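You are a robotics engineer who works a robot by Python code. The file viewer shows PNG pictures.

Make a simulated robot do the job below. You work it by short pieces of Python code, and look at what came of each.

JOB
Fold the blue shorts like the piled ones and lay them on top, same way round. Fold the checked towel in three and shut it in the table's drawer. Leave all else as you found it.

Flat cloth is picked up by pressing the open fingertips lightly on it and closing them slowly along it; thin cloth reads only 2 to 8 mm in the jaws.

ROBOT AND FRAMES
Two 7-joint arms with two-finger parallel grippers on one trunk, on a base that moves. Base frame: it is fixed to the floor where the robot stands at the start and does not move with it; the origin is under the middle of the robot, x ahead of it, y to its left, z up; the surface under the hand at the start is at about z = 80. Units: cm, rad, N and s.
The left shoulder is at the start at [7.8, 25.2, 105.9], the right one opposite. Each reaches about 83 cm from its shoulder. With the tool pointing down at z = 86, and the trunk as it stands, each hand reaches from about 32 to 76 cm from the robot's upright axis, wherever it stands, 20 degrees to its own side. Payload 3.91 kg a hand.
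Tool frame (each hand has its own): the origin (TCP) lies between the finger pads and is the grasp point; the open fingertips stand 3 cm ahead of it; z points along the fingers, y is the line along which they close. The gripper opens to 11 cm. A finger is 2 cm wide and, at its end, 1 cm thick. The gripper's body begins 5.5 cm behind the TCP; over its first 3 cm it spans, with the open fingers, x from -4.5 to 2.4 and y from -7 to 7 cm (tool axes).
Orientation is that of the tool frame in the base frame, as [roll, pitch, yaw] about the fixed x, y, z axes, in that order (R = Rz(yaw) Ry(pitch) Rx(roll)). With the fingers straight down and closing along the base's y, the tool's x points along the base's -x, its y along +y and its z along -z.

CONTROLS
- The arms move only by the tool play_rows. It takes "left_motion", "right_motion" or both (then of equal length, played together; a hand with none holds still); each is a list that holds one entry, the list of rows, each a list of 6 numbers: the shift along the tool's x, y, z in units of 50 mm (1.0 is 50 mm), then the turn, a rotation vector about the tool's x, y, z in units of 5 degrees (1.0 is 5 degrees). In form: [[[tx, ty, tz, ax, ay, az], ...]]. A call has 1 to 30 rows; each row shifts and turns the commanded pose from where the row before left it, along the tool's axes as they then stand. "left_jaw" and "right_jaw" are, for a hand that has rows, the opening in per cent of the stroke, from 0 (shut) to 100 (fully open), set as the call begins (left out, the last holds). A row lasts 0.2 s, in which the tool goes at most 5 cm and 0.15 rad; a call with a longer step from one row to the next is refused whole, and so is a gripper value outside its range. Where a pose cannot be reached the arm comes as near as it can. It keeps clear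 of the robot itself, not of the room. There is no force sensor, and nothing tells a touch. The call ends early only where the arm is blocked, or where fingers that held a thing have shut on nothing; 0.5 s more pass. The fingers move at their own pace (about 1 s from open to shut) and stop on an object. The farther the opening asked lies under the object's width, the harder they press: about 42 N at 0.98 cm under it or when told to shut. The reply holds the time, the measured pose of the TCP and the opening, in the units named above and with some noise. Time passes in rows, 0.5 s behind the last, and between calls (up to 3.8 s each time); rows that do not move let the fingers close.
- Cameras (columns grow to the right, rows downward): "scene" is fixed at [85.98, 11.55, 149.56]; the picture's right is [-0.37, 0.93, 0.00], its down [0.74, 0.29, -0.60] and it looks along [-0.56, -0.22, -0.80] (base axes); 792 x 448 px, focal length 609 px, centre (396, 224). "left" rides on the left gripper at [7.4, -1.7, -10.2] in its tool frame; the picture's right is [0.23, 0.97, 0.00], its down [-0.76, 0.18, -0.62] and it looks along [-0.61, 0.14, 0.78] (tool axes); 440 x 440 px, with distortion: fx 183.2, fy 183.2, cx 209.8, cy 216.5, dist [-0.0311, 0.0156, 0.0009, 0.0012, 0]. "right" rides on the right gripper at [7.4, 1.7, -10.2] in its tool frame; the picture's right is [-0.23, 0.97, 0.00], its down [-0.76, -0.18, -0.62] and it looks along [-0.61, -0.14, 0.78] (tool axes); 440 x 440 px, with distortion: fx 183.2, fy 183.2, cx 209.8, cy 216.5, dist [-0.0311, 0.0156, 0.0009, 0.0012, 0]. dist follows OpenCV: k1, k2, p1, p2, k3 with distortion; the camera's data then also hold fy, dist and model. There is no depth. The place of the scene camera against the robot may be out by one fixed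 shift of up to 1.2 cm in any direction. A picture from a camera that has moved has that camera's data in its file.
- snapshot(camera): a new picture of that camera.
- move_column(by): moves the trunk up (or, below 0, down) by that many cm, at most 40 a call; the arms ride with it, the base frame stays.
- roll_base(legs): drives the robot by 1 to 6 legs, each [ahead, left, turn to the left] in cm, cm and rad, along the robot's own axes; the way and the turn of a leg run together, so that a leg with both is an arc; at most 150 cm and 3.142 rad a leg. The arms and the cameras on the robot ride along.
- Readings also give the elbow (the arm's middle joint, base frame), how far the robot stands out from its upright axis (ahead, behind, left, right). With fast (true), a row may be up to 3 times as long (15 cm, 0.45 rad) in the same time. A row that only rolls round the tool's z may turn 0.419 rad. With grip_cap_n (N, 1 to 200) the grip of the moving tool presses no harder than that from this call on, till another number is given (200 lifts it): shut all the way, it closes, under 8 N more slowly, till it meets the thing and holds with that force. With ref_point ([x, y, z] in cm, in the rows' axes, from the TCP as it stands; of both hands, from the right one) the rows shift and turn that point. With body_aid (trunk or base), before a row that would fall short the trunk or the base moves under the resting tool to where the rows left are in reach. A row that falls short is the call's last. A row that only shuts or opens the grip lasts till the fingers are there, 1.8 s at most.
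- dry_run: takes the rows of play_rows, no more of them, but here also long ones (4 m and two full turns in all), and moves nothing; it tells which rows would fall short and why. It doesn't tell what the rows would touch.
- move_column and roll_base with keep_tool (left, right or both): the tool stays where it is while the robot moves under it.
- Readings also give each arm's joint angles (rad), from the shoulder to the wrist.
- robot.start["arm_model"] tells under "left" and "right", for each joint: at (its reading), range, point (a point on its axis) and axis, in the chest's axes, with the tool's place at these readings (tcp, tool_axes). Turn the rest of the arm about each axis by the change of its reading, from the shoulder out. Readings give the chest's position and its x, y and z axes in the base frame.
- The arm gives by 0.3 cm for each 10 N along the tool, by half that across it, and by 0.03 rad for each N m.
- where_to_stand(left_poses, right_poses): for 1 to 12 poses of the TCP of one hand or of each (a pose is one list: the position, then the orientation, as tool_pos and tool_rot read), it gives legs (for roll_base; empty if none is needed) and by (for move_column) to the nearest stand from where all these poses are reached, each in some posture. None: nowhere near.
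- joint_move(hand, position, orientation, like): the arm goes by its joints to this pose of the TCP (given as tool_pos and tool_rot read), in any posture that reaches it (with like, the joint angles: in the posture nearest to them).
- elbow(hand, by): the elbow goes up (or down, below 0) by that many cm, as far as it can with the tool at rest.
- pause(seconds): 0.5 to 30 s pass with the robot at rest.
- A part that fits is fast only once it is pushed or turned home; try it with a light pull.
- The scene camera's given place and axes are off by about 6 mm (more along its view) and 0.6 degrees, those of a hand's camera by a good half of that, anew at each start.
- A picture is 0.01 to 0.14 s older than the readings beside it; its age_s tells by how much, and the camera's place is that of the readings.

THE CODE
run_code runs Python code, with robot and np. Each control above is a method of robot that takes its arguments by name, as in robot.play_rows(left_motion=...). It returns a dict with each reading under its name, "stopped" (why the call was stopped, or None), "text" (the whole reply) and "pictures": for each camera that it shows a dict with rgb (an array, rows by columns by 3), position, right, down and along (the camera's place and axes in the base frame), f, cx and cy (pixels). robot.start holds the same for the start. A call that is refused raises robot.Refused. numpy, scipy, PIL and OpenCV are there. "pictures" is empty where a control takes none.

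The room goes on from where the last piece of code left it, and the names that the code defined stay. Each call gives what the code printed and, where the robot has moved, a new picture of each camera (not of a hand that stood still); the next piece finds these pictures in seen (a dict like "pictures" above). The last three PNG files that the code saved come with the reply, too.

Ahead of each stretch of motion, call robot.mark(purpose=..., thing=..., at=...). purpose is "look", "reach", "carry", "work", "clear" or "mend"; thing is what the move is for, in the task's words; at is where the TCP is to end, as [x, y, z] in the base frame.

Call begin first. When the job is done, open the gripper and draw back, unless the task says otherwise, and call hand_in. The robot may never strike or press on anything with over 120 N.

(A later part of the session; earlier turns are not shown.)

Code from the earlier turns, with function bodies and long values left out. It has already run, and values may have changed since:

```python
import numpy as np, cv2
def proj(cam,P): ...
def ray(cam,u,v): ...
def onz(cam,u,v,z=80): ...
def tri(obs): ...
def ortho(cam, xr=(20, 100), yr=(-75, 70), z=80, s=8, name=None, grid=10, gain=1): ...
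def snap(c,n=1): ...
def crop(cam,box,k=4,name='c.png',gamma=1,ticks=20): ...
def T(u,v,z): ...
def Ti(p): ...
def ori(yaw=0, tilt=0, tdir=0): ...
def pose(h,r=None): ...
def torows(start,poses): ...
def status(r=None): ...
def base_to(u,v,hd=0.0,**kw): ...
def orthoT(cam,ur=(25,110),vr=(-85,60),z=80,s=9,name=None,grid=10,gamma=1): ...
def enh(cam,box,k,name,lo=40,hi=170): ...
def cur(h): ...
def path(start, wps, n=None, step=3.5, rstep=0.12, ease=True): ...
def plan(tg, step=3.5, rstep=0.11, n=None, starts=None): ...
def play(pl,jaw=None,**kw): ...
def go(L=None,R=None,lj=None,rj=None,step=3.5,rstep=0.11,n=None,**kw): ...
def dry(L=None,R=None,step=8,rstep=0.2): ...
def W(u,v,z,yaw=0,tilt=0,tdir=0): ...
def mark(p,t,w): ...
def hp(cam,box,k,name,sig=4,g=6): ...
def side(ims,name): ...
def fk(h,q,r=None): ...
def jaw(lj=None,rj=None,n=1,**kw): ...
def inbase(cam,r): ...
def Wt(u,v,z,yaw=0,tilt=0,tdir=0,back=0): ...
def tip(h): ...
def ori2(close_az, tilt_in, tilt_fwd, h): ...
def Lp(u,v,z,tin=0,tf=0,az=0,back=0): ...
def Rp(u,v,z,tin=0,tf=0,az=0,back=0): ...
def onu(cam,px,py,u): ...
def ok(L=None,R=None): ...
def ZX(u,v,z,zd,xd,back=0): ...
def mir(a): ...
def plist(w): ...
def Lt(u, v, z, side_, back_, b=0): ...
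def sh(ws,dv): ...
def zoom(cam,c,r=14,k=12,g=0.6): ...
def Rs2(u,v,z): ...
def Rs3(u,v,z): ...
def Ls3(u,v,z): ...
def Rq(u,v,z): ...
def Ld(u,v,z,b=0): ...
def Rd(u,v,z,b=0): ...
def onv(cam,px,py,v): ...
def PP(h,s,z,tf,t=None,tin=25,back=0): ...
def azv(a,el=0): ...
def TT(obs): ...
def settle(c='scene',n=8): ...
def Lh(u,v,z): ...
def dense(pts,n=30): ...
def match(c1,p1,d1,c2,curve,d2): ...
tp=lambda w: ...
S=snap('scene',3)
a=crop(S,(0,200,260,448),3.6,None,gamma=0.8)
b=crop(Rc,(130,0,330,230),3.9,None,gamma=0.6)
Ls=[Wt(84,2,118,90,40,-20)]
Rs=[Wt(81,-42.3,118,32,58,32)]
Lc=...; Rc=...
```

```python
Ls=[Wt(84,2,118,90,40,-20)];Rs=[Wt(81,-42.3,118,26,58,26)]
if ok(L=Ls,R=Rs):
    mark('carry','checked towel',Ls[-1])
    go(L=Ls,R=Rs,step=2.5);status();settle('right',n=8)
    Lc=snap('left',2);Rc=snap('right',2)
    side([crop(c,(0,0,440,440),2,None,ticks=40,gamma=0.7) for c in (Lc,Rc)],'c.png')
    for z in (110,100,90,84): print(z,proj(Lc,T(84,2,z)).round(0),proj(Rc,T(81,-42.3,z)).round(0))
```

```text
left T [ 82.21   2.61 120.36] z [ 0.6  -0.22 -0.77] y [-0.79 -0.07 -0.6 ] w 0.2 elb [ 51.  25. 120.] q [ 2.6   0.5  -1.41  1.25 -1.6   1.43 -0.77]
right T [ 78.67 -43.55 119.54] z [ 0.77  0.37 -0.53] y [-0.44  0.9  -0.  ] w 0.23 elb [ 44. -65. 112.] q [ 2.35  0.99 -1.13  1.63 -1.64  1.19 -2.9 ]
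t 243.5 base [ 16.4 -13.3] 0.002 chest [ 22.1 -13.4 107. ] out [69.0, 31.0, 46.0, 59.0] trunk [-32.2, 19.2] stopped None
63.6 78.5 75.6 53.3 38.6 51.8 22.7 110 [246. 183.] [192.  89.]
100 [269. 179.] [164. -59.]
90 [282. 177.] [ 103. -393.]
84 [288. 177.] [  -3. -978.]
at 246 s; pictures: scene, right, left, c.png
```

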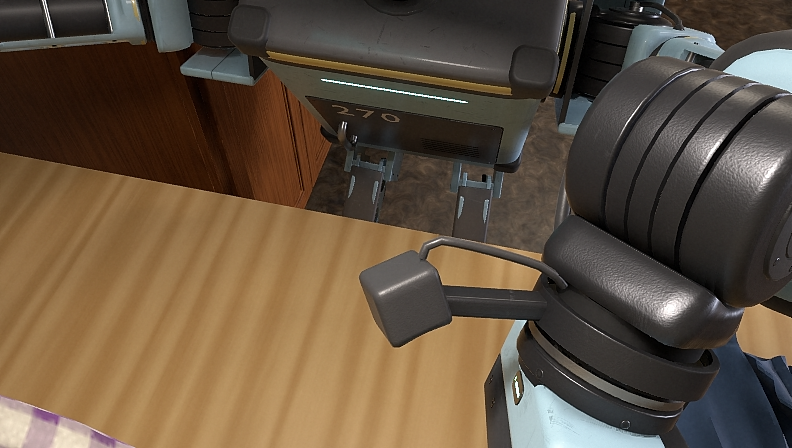

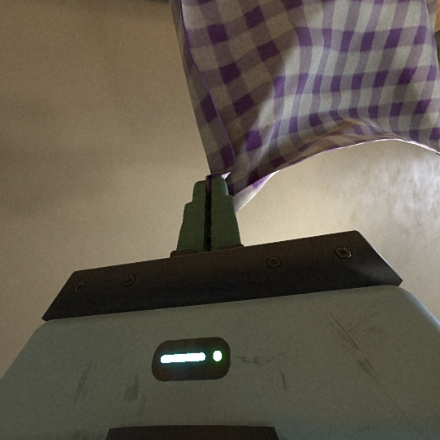

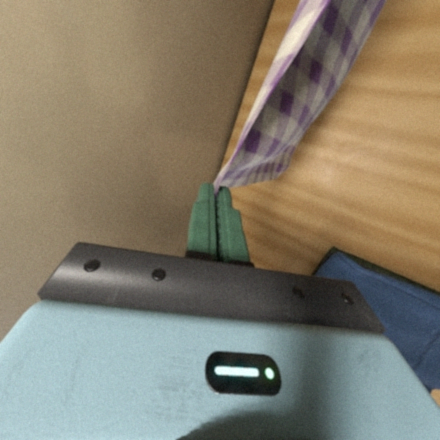

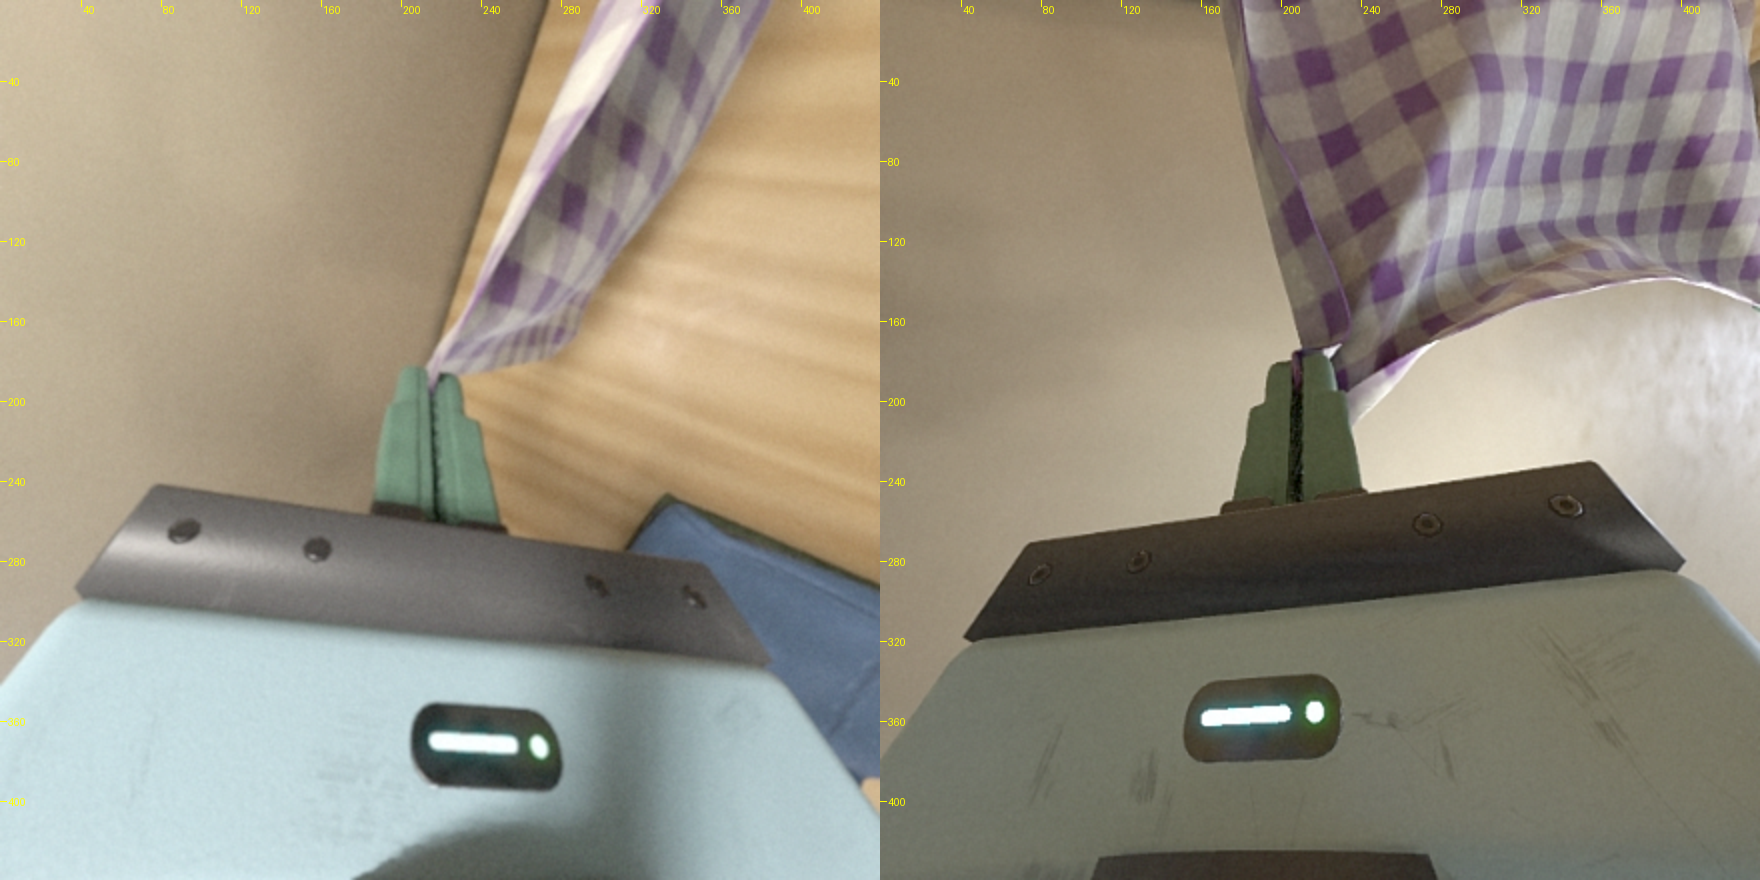

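```python
settle('right',n=5)
Lc=snap('left',3);Rc=snap('right',3);S=snap('scene',3)
a=crop(Lc,(190,0,400,210),4.2,None,gamma=0.8);b=crop(Rc,(160,0,440,220),3.6,None,gamma=0.7)
side([a,b],'c.png')
crop(S,(0,360,200,448),5,'d.png')
for v in (-35,-30,-25,-20,-15,-10,-5):
    u=81+3*(v+42.3)/44.3
    print(v,[proj(Rc,T(u,v,z)).round(0) for z in (118,115,112)],[proj(Lc,T(u,v,z)).round(0) for z in (118,115,112)])
```

```text
9.8 19.3 8.1 15.3 -35 [array([279., 178.]), array([274., 147.]), array([269., 115.])] [array([-1.00000000e+04, -1.52150984e+23]), array([ 14074431., -33070787.]), array([ 111225., -238606.])]
-30 [array([314., 172.]), array([311., 143.]), array([307., 114.])] [array([ 16097695., -42259807.]), array([  65780., -153175.]), array([  6644., -13402.])]
-25 [array([344., 167.]), array([341., 141.]), array([337., 114.])] [array([ 33065., -87231.]), array([ 3222., -6780.]), array([ 1059., -1540.])]
-20 [array([368., 162.]), array([366., 138.]), array([363., 114.])] [array([ 1367., -2917.]), array([ 610., -701.]), array([ 460., -287.])]
-15 [array([390., 159.]), array([388., 136.]), array([386., 114.])] [array([ 388., -280.]), array([ 356., -116.]), array([346., -47.])]
-10 [array([408., 155.]), array([407., 135.]), array([405., 113.])] [array([287., -11.]), array([295.,  26.]), array([300.,  51.])]
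-5 [array([425., 152.]), array([424., 133.]), array([423., 113.])] [array([247.,  93.]), array([261., 106.]), array([271., 116.])]
at 246 s; pictures: c.png, d.png
```

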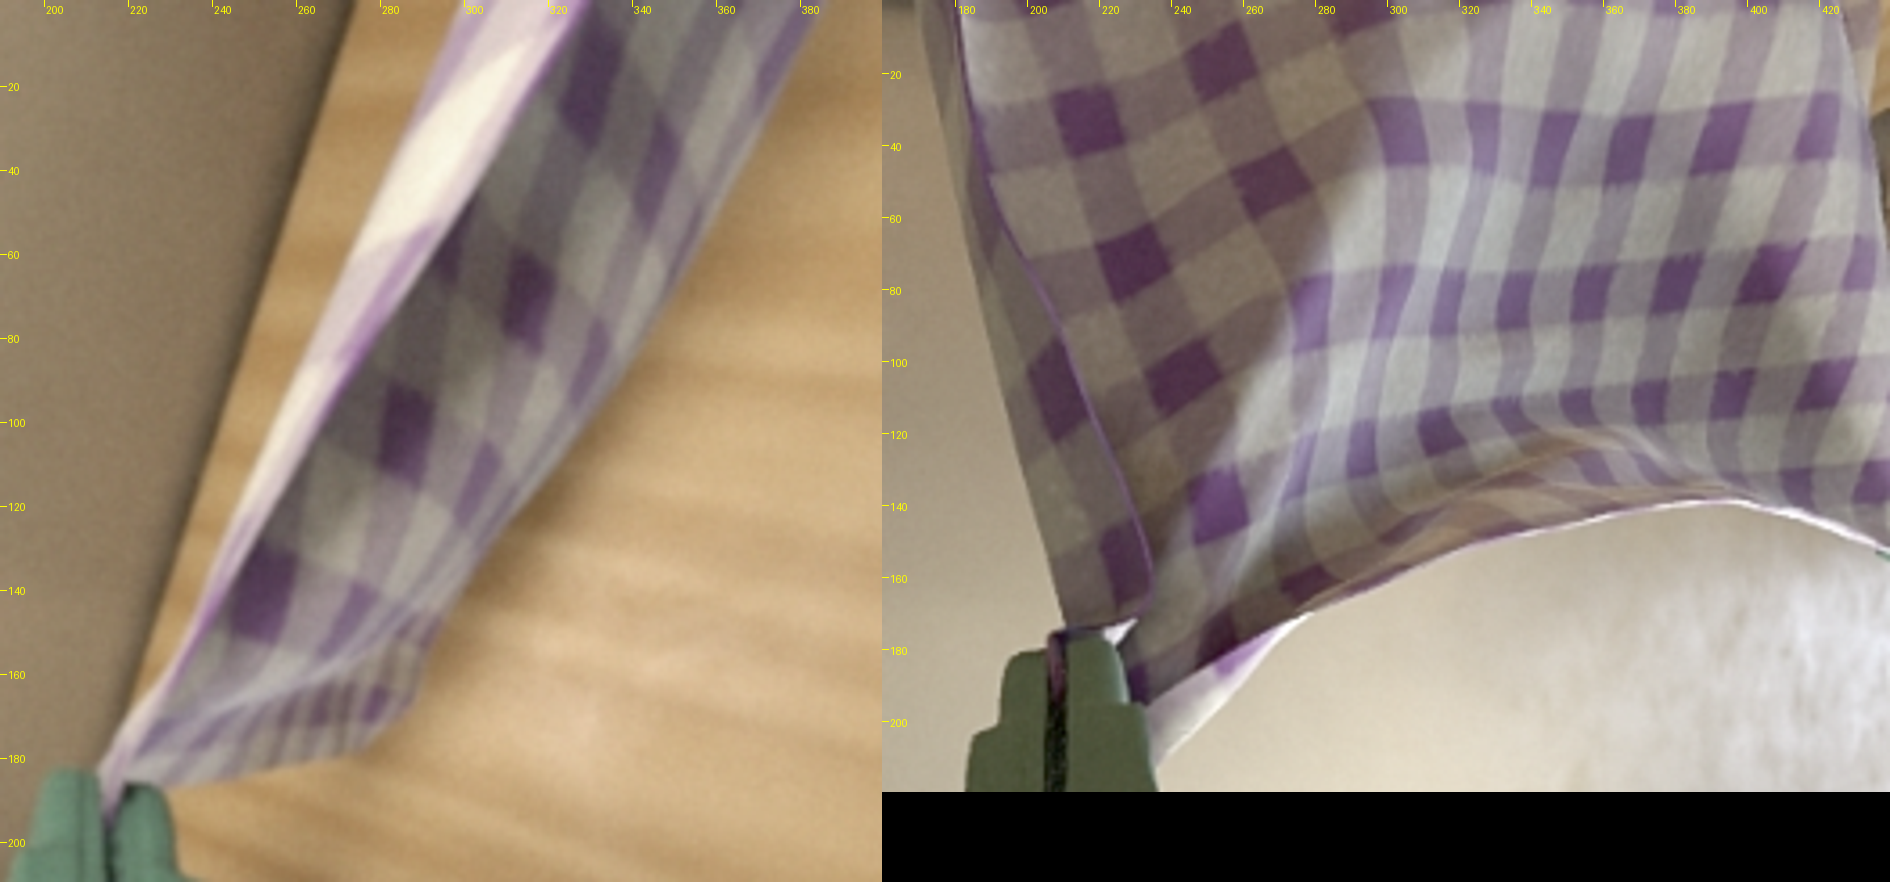

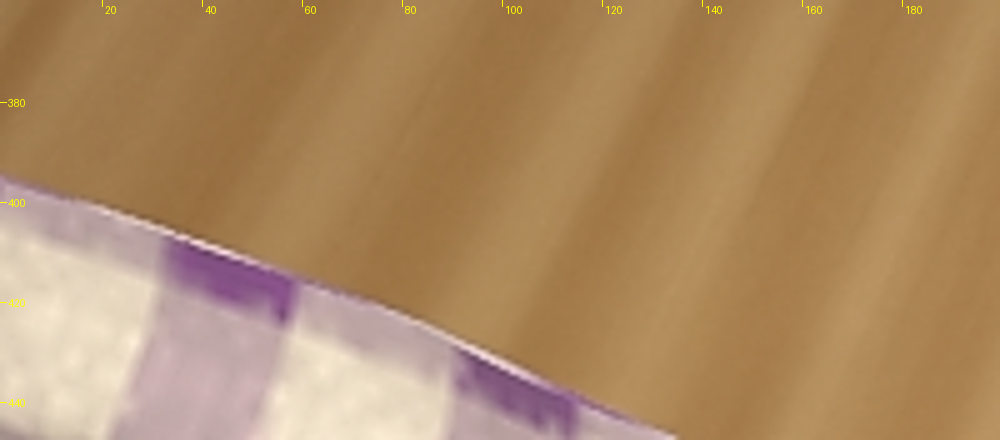

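```python
Ls=[Wt(85,3,113.5,90,40,-20),Wt(78,5.2,107,90,38,-20),Wt(58,4.2,89.5,90,15,-10),Wt(50.5,3.5,85,90,2,-10)]
Rs=[Wt(82.5,-42,113.5,24,56,24),Wt(77,-40.4,107,26,52,26),Wt(58,-41.6,88,28,35,40),Wt(50.5,-42.3,82.2,28,25,65)]
g=ok(L=Ls,R=Rs);print(g)
if g:
    mark('work','lay the checked towel flat',Rs[-1])
    go(L=Ls,R=Rs,step=2.6);status();settle(n=4)
    S=snap('scene',2);Lc=snap('left',2);Rc=snap('right',2)
    side([crop(c,(0,0,440,440),2,None,ticks=40,gamma=0.8) for c in (Lc,Rc)],'c.png')
    orthoT(S,(35,90),(-55,20),80.3,14,'o.png')
```

```text
True
left T [50.42  3.56 87.99] z [ 0.04 -0.   -1.  ] y [-1.    0.   -0.04] w 0.2 elb [ 48.  34. 109.] q [ 2.29  0.83 -1.69  2.46 -1.55  1.49  0.06]
right T [ 49.88 -43.34  84.87] z [ 0.18  0.38 -0.91] y [-0.49  0.83  0.25] w 0.23 elb [ 25. -72. 106.] q [ 1.79  1.64 -1.39  2.5  -1.57  1.03 -2.8 ]
t 250.6 base [ 16.4 -13.3] 0.002 chest [ 22.2 -13.3 107. ] out [40.0, 31.0, 54.0, 65.0] trunk [-32.2, 19.2] stopped None
2.3 2.3 2.4
at 251 s; pictures: scene, right, left, c.png, o.png
```

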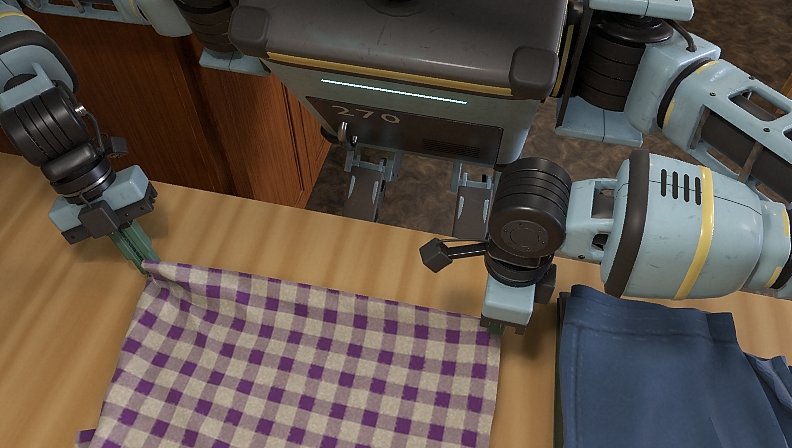

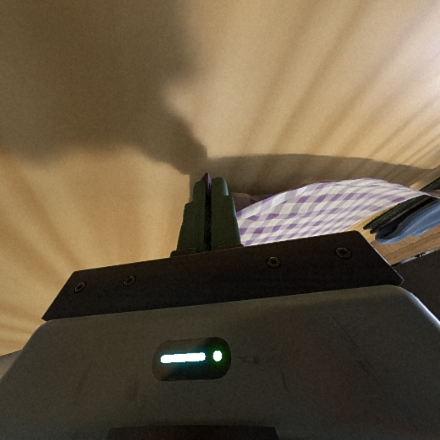

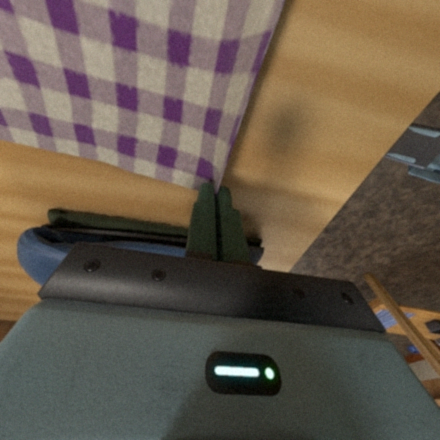

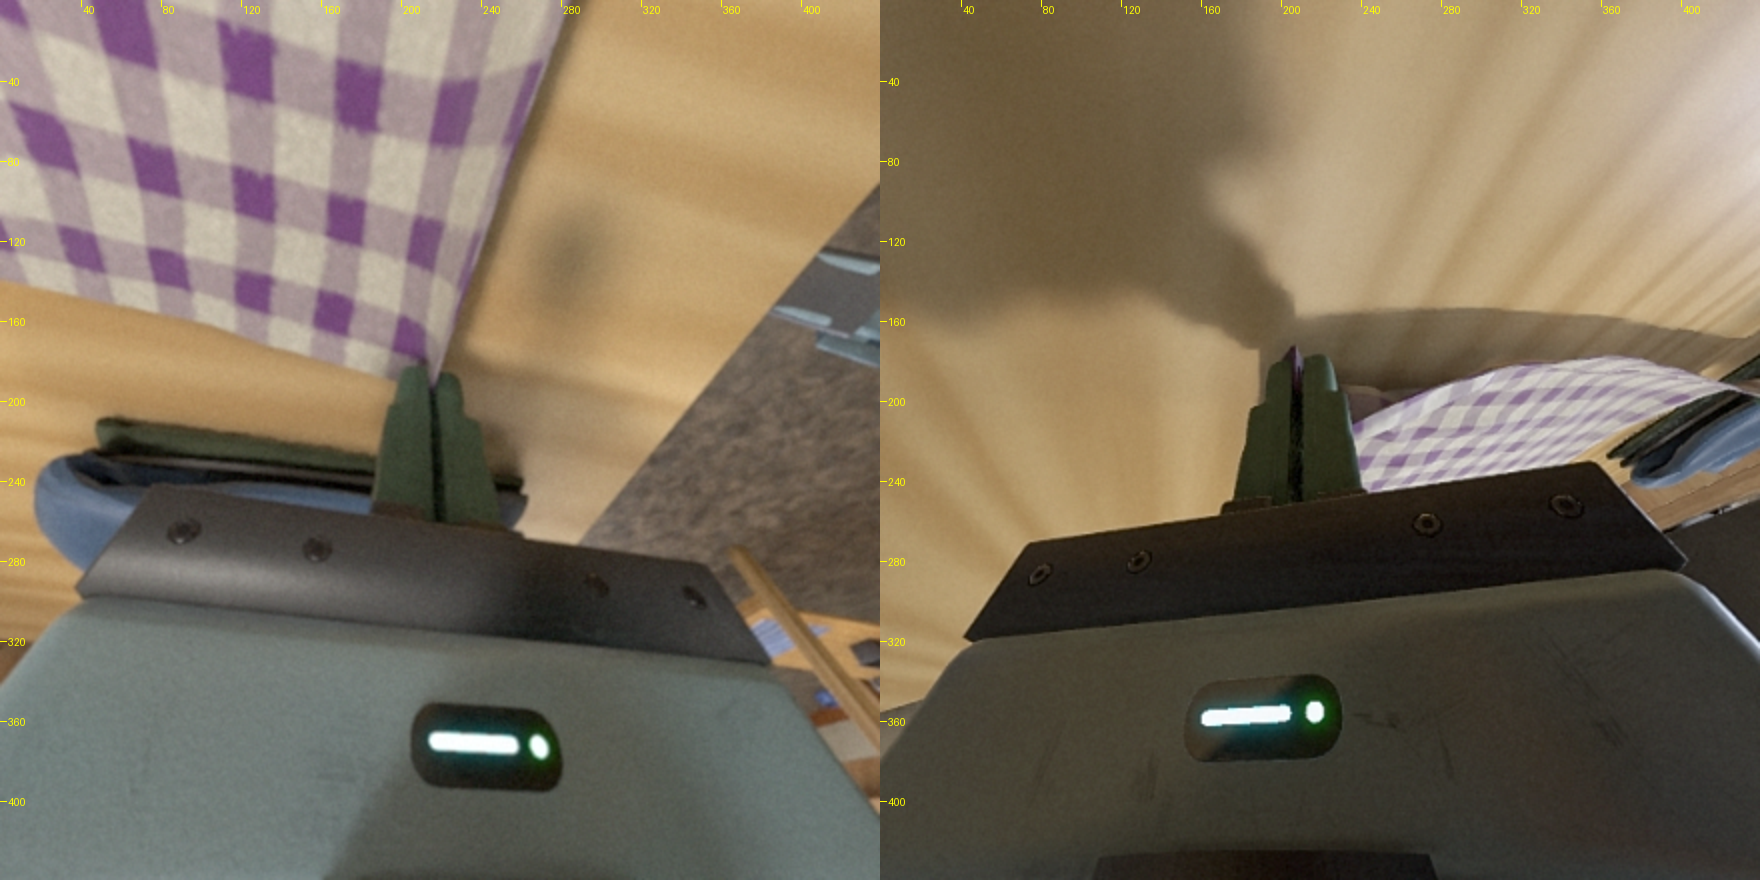

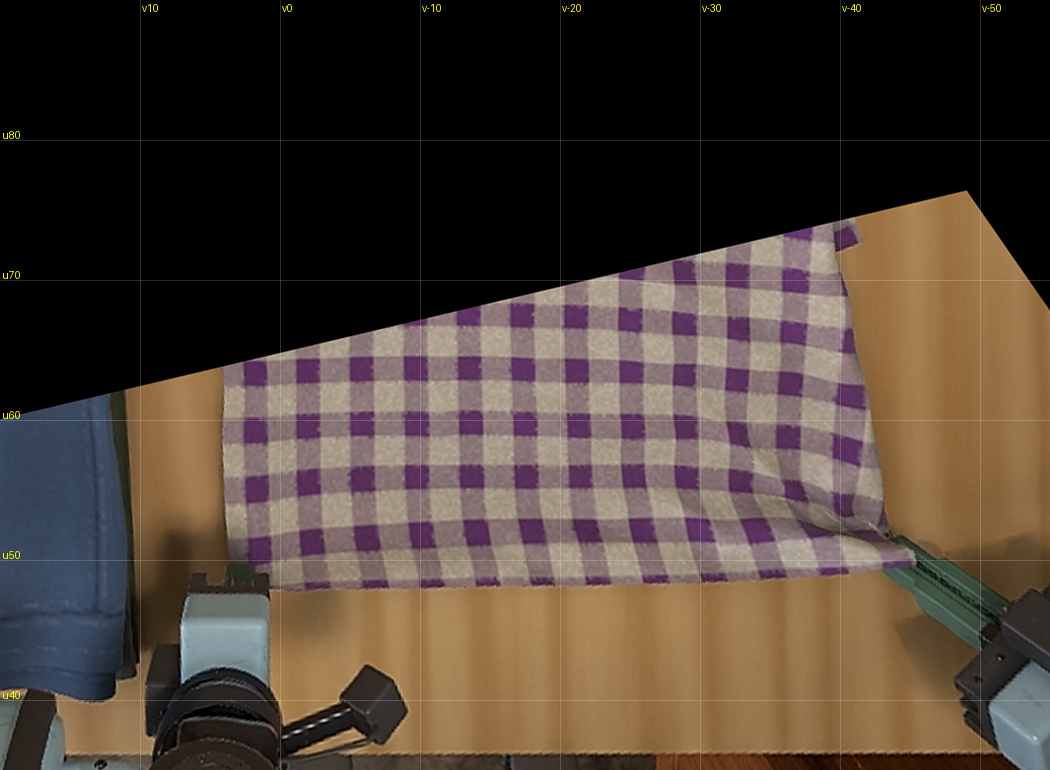

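```python
S=snap('scene',6)
crop(S,(50,240,230,448),5,'c.png',gamma=0.8)
crop(S,(60,400,130,448),14,'d.png',gamma=0.8)
Rc=snap('right',4);crop(Rc,(170,150,440,270),5,'e.png',gamma=0.7)
```

```text
at 251 s; pictures: c.png, d.png, e.png
```

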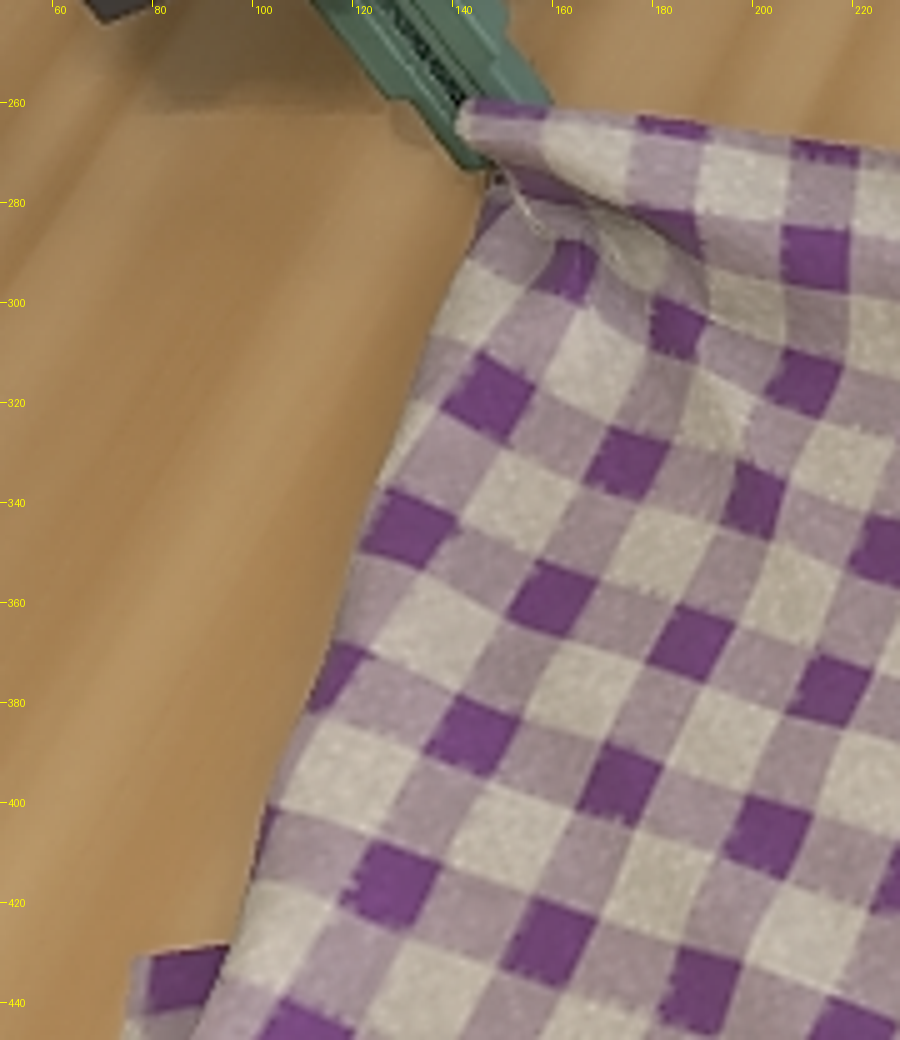

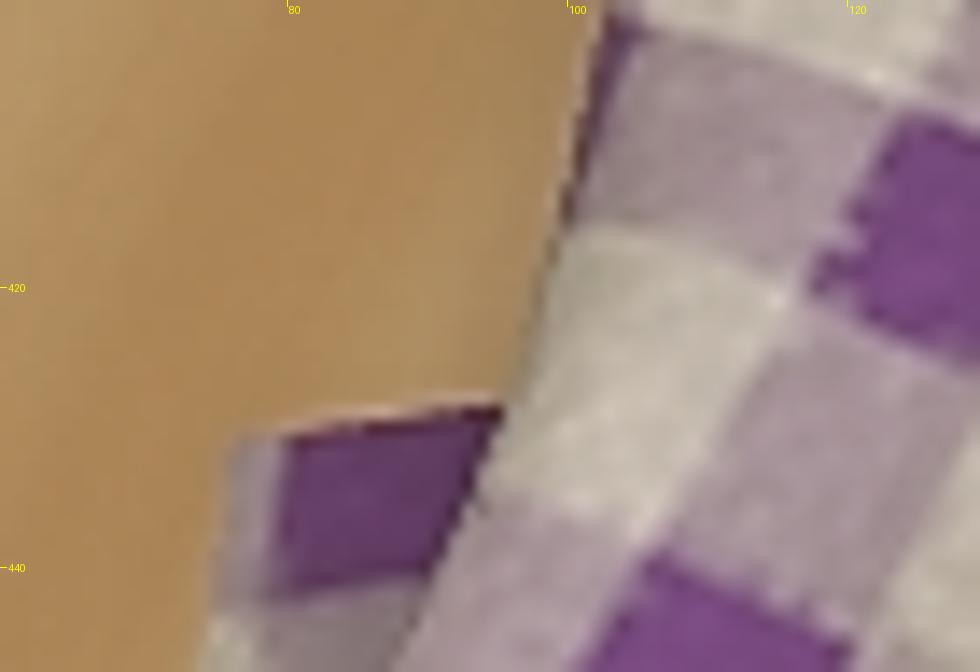

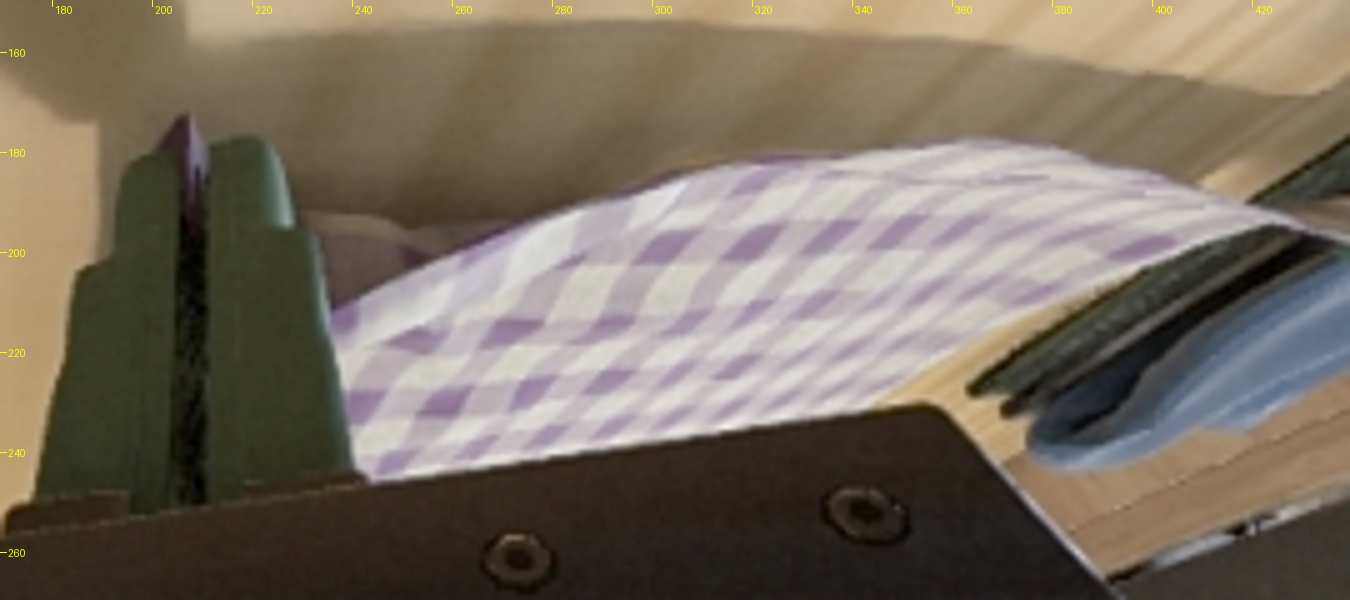

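```python
w0=Wt(50.5,-42.6,81.8,28,25,65);w1=Wt(50.0,-43.2,82.2,28,25,65,back=4.5)
w2=Wt(60,-44,93,-15,18,40);w3=Wt(76,-40,94,-75,15,10)
print(ok(R=[w0,w1,w2,w3]))
mark('clear','checked towel near right corner',w1)
go(R=[w0],rj=25,n=2)
go(R=[w1],n=3)
mark('mend','checked towel far right corner',w3)
go(R=[w2,w3],rj=50);status()
S=snap('scene',2);Rc=snap('right',3)
crop(Rc,(0,0,440,440),2.3,'c.png',ticks=40,gamma=0.8)
a=orthoT(Rc,(40,95),(-58,-15),80.3,16,None);b=orthoT(S,(40,95),(-58,-15),80.3,16,None);side([a,b],'o.png')
```

```text
True
right off by [ 0.13  0.15 -0.11] 0.005
left T [50.44  3.52 88.01] z [ 0.03 -0.01 -1.  ] y [-1.    0.   -0.03] w 0.2 elb [ 48.  34. 109.] q [ 2.28  0.83 -1.69  2.46 -1.55  1.48  0.05]
right T [ 75.23 -40.12  96.86] z [ 0.25  0.04 -0.97] y [0.93 0.25 0.26] w 5.54 elb [ 48. -61. 107.] q [ 2.15  0.83 -1.32  1.66 -1.7   1.63 -1.01]
t 256.7 base [ 16.4 -13.3] 0.002 chest [ 22.1 -13.3 107.1] out [64.0, 31.0, 54.0, 55.0] trunk [-32.2, 19.2] stopped None
at 257 s; pictures: scene, right, c.png, o.png
```

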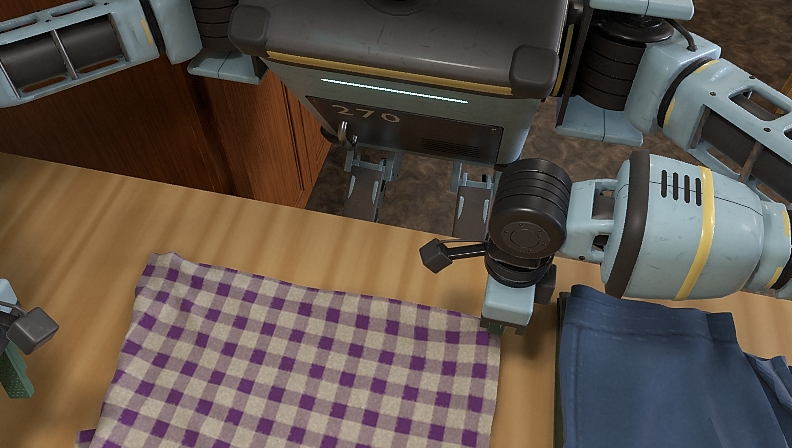

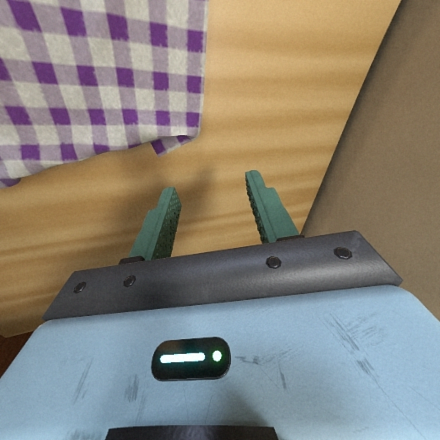

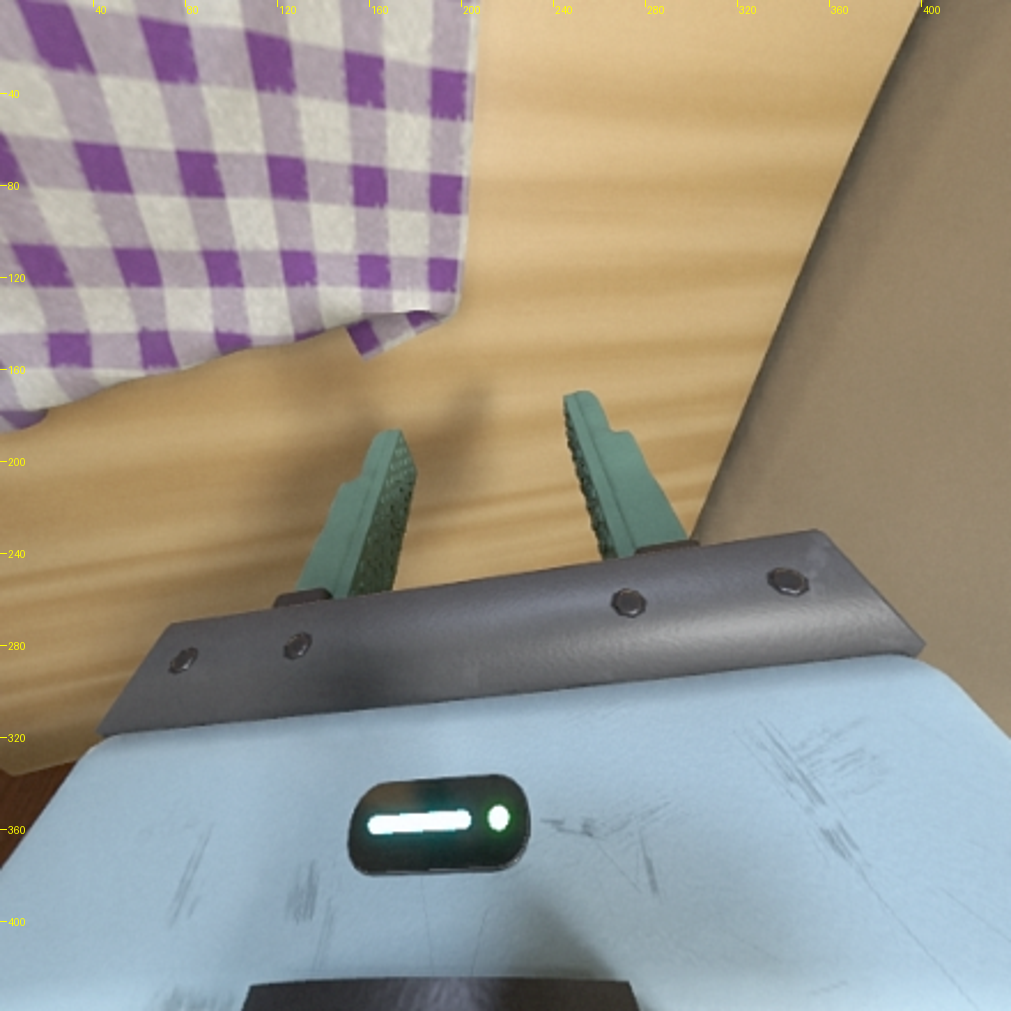

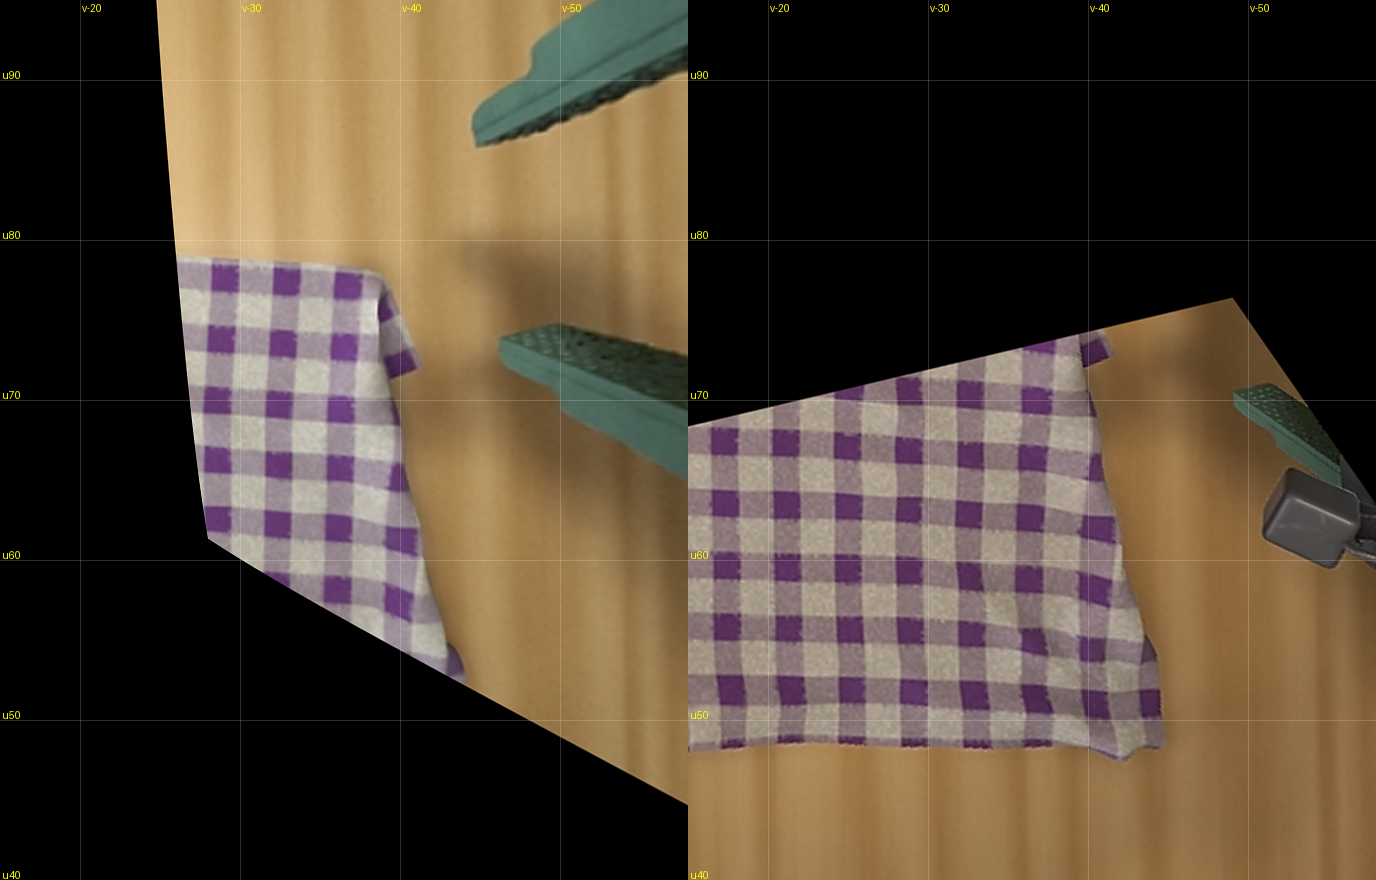

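```python
R1=Rc;S1=S
w=Wt(72.7,-41.1,83,-70,3,0)
mark('mend','checked towel far right corner',w)
go(R=[w],rj=0);status()
S=snap('scene',3);Rc=snap('right',3)
a=crop(Rc,(130,90,290,250),5.5,None,gamma=0.8);b=orthoT(Rc,(66,82),(-48,-32),80.2,55,None,grid=2);side([a,b],'c.png')
crop(S,(20,360,140,448),8,'d.png')
print(proj(Rc,T(72.7,-41.1,80.2)))
```

```text
left T [50.43  3.53 88.01] z [ 0.03 -0.01 -1.  ] y [-1.    0.   -0.03] w 0.2 elb [ 48.  34. 109.] q [ 2.28  0.83 -1.69  2.46 -1.55  1.48  0.05]
right T [ 72.45 -41.07  85.93] z [ 0.06  0.   -1.  ] y [0.94 0.34 0.06] w 0.0 elb [ 48. -61. 103.] q [ 2.    0.84 -1.42  1.66 -1.69  1.59 -1.11]
t 258.2 base [ 16.4 -13.3] 0.002 chest [ 22.1 -13.3 107.1] out [62.0, 31.0, 54.0, 55.0] trunk [-32.2, 19.2] stopped None
[208.20648213 175.10551041]
at 258 s; pictures: scene, right, c.png, d.png
```

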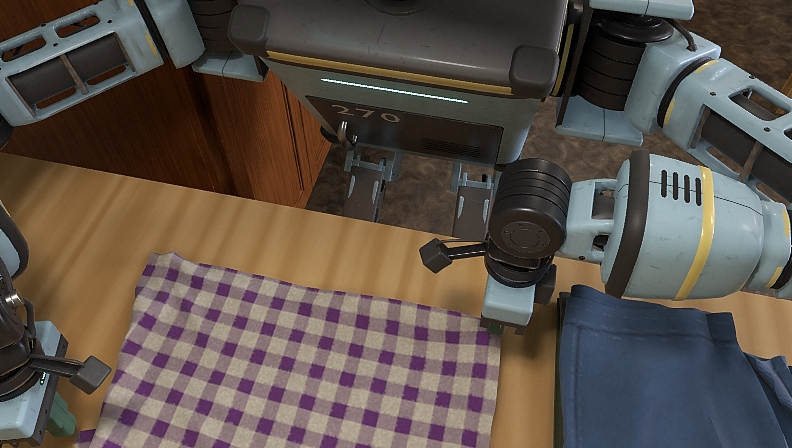

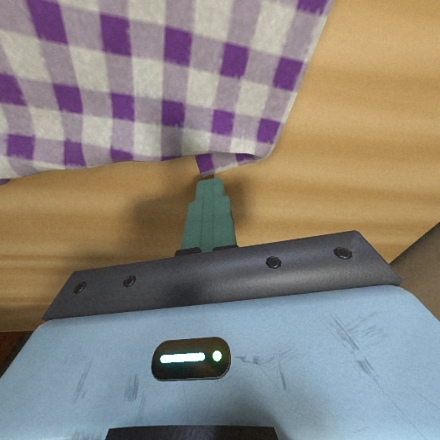

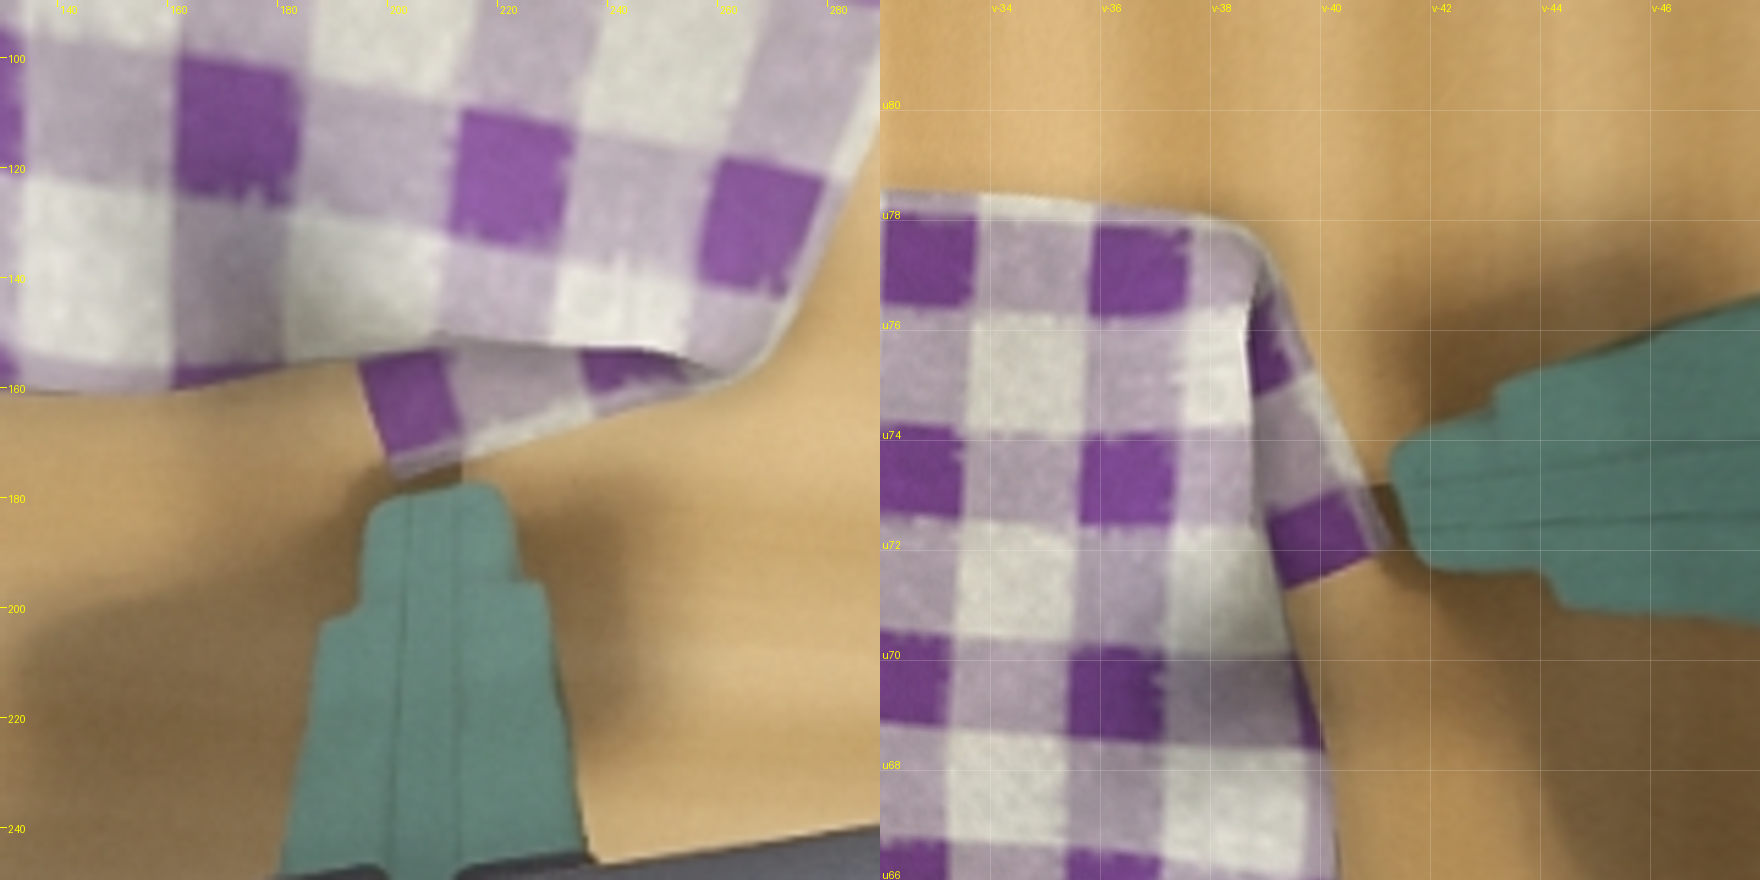

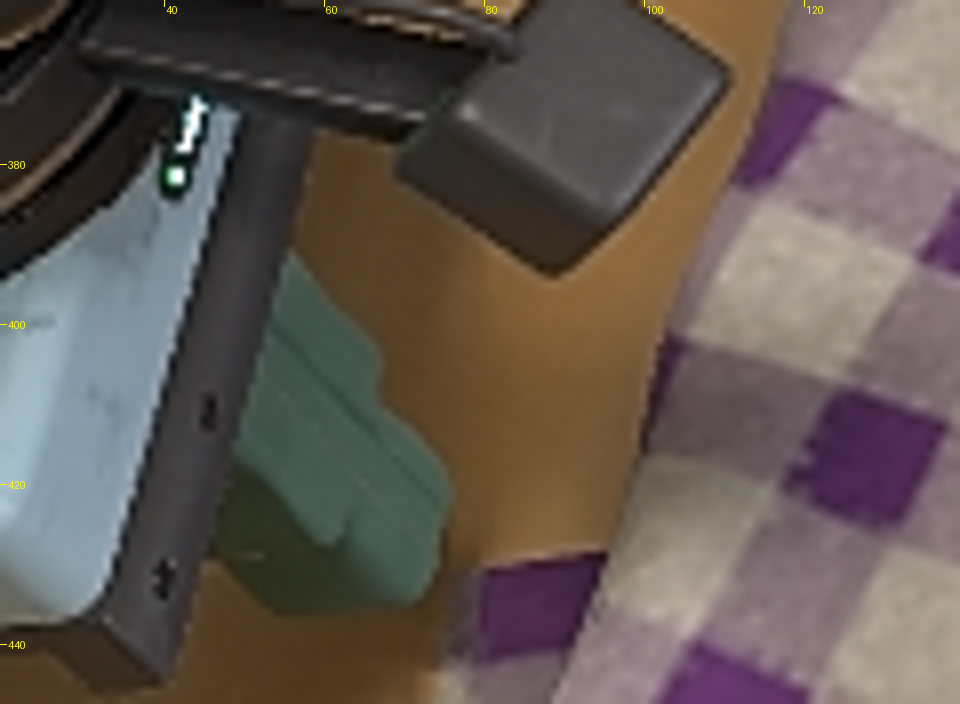

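```python
mark('mend','checked towel far right corner',Wt(77.5,-44.6,79.9,-15,3,0))
go(R=[Wt(72.6,-40.45,81.2,-68,2,0),Wt(72.6,-40.45,79.9,-68,2,0)],n=4)
print(tip('right'))
Rc=snap('right',2);crop(Rc,(130,90,290,250),5.5,'c.png',gamma=0.8)
```

```text
[ 72.45690444 -40.41129397  79.79190842]
at 259 s; pictures: scene, right, c.png
```

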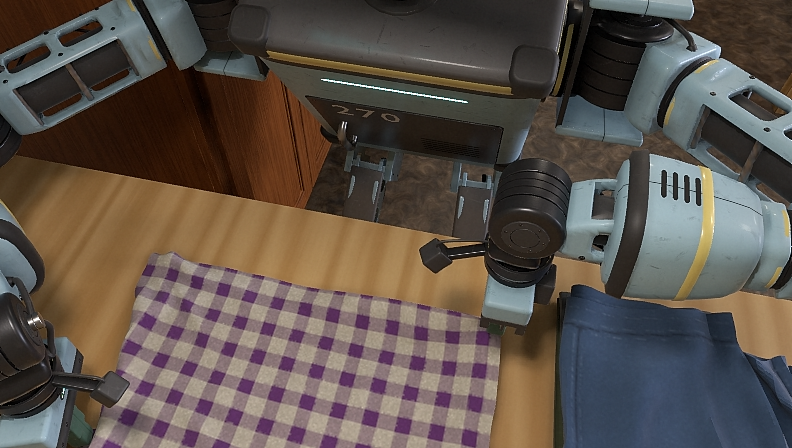

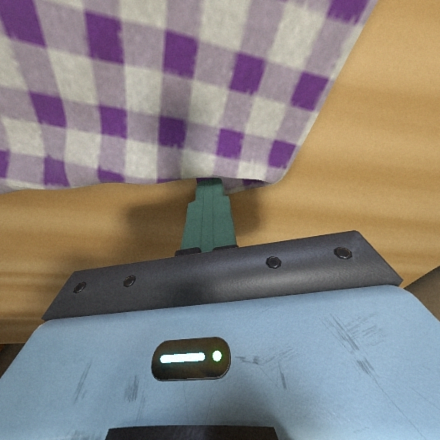

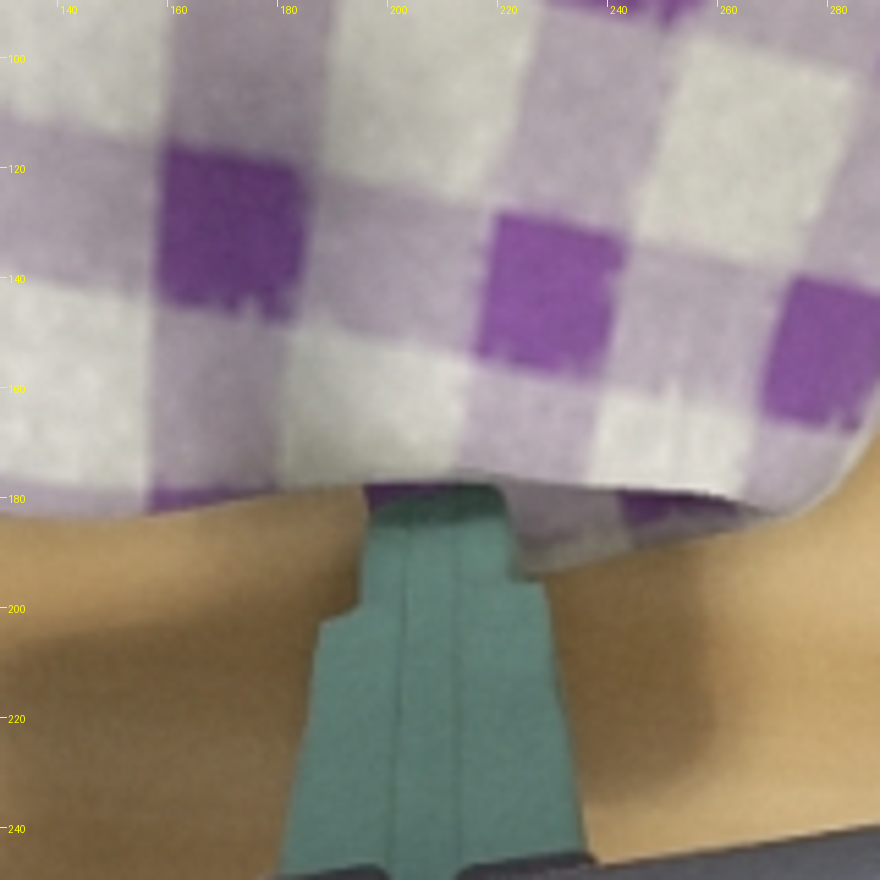

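```python
go(R=[Wt(72.6,-40.45,79.5,-68,2,0)],n=2)
print(tip('right'))
```

```text
[ 72.58555278 -40.39682664  79.66211592]
at 260 s; pictures: scene
```

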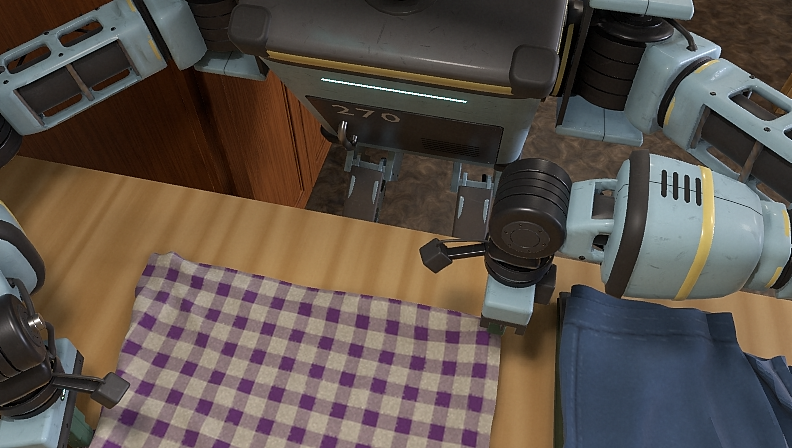

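```python
ws=[]
for k,a in enumerate((-148,-132,-114,-92)):
    r=5.7+0.15*k
    ws.append(Wt(77.8+r*np.cos(np.radians(a)),-38.6+r*np.sin(np.radians(a)),79.48,-68+(a+160)*0.9,2,0))
print(ok(R=ws))
go(R=ws,step=1.5,rstep=0.12);print(tip('right'))
S=snap('scene',2);Rc=snap('right',3)
crop(Rc,(0,0,440,300),2.5,'c.png',ticks=40,gamma=0.8)
a=orthoT(Rc,(40,95),(-58,-15),80.1,16,None);b=orthoT(S,(40,95),(-58,-15),80.3,16,None);side([a,b],'o.png')
```

```text
True
[ 77.54027332 -44.69175993  79.60211199]
at 263 s; pictures: scene, right, c.png, o.png
```

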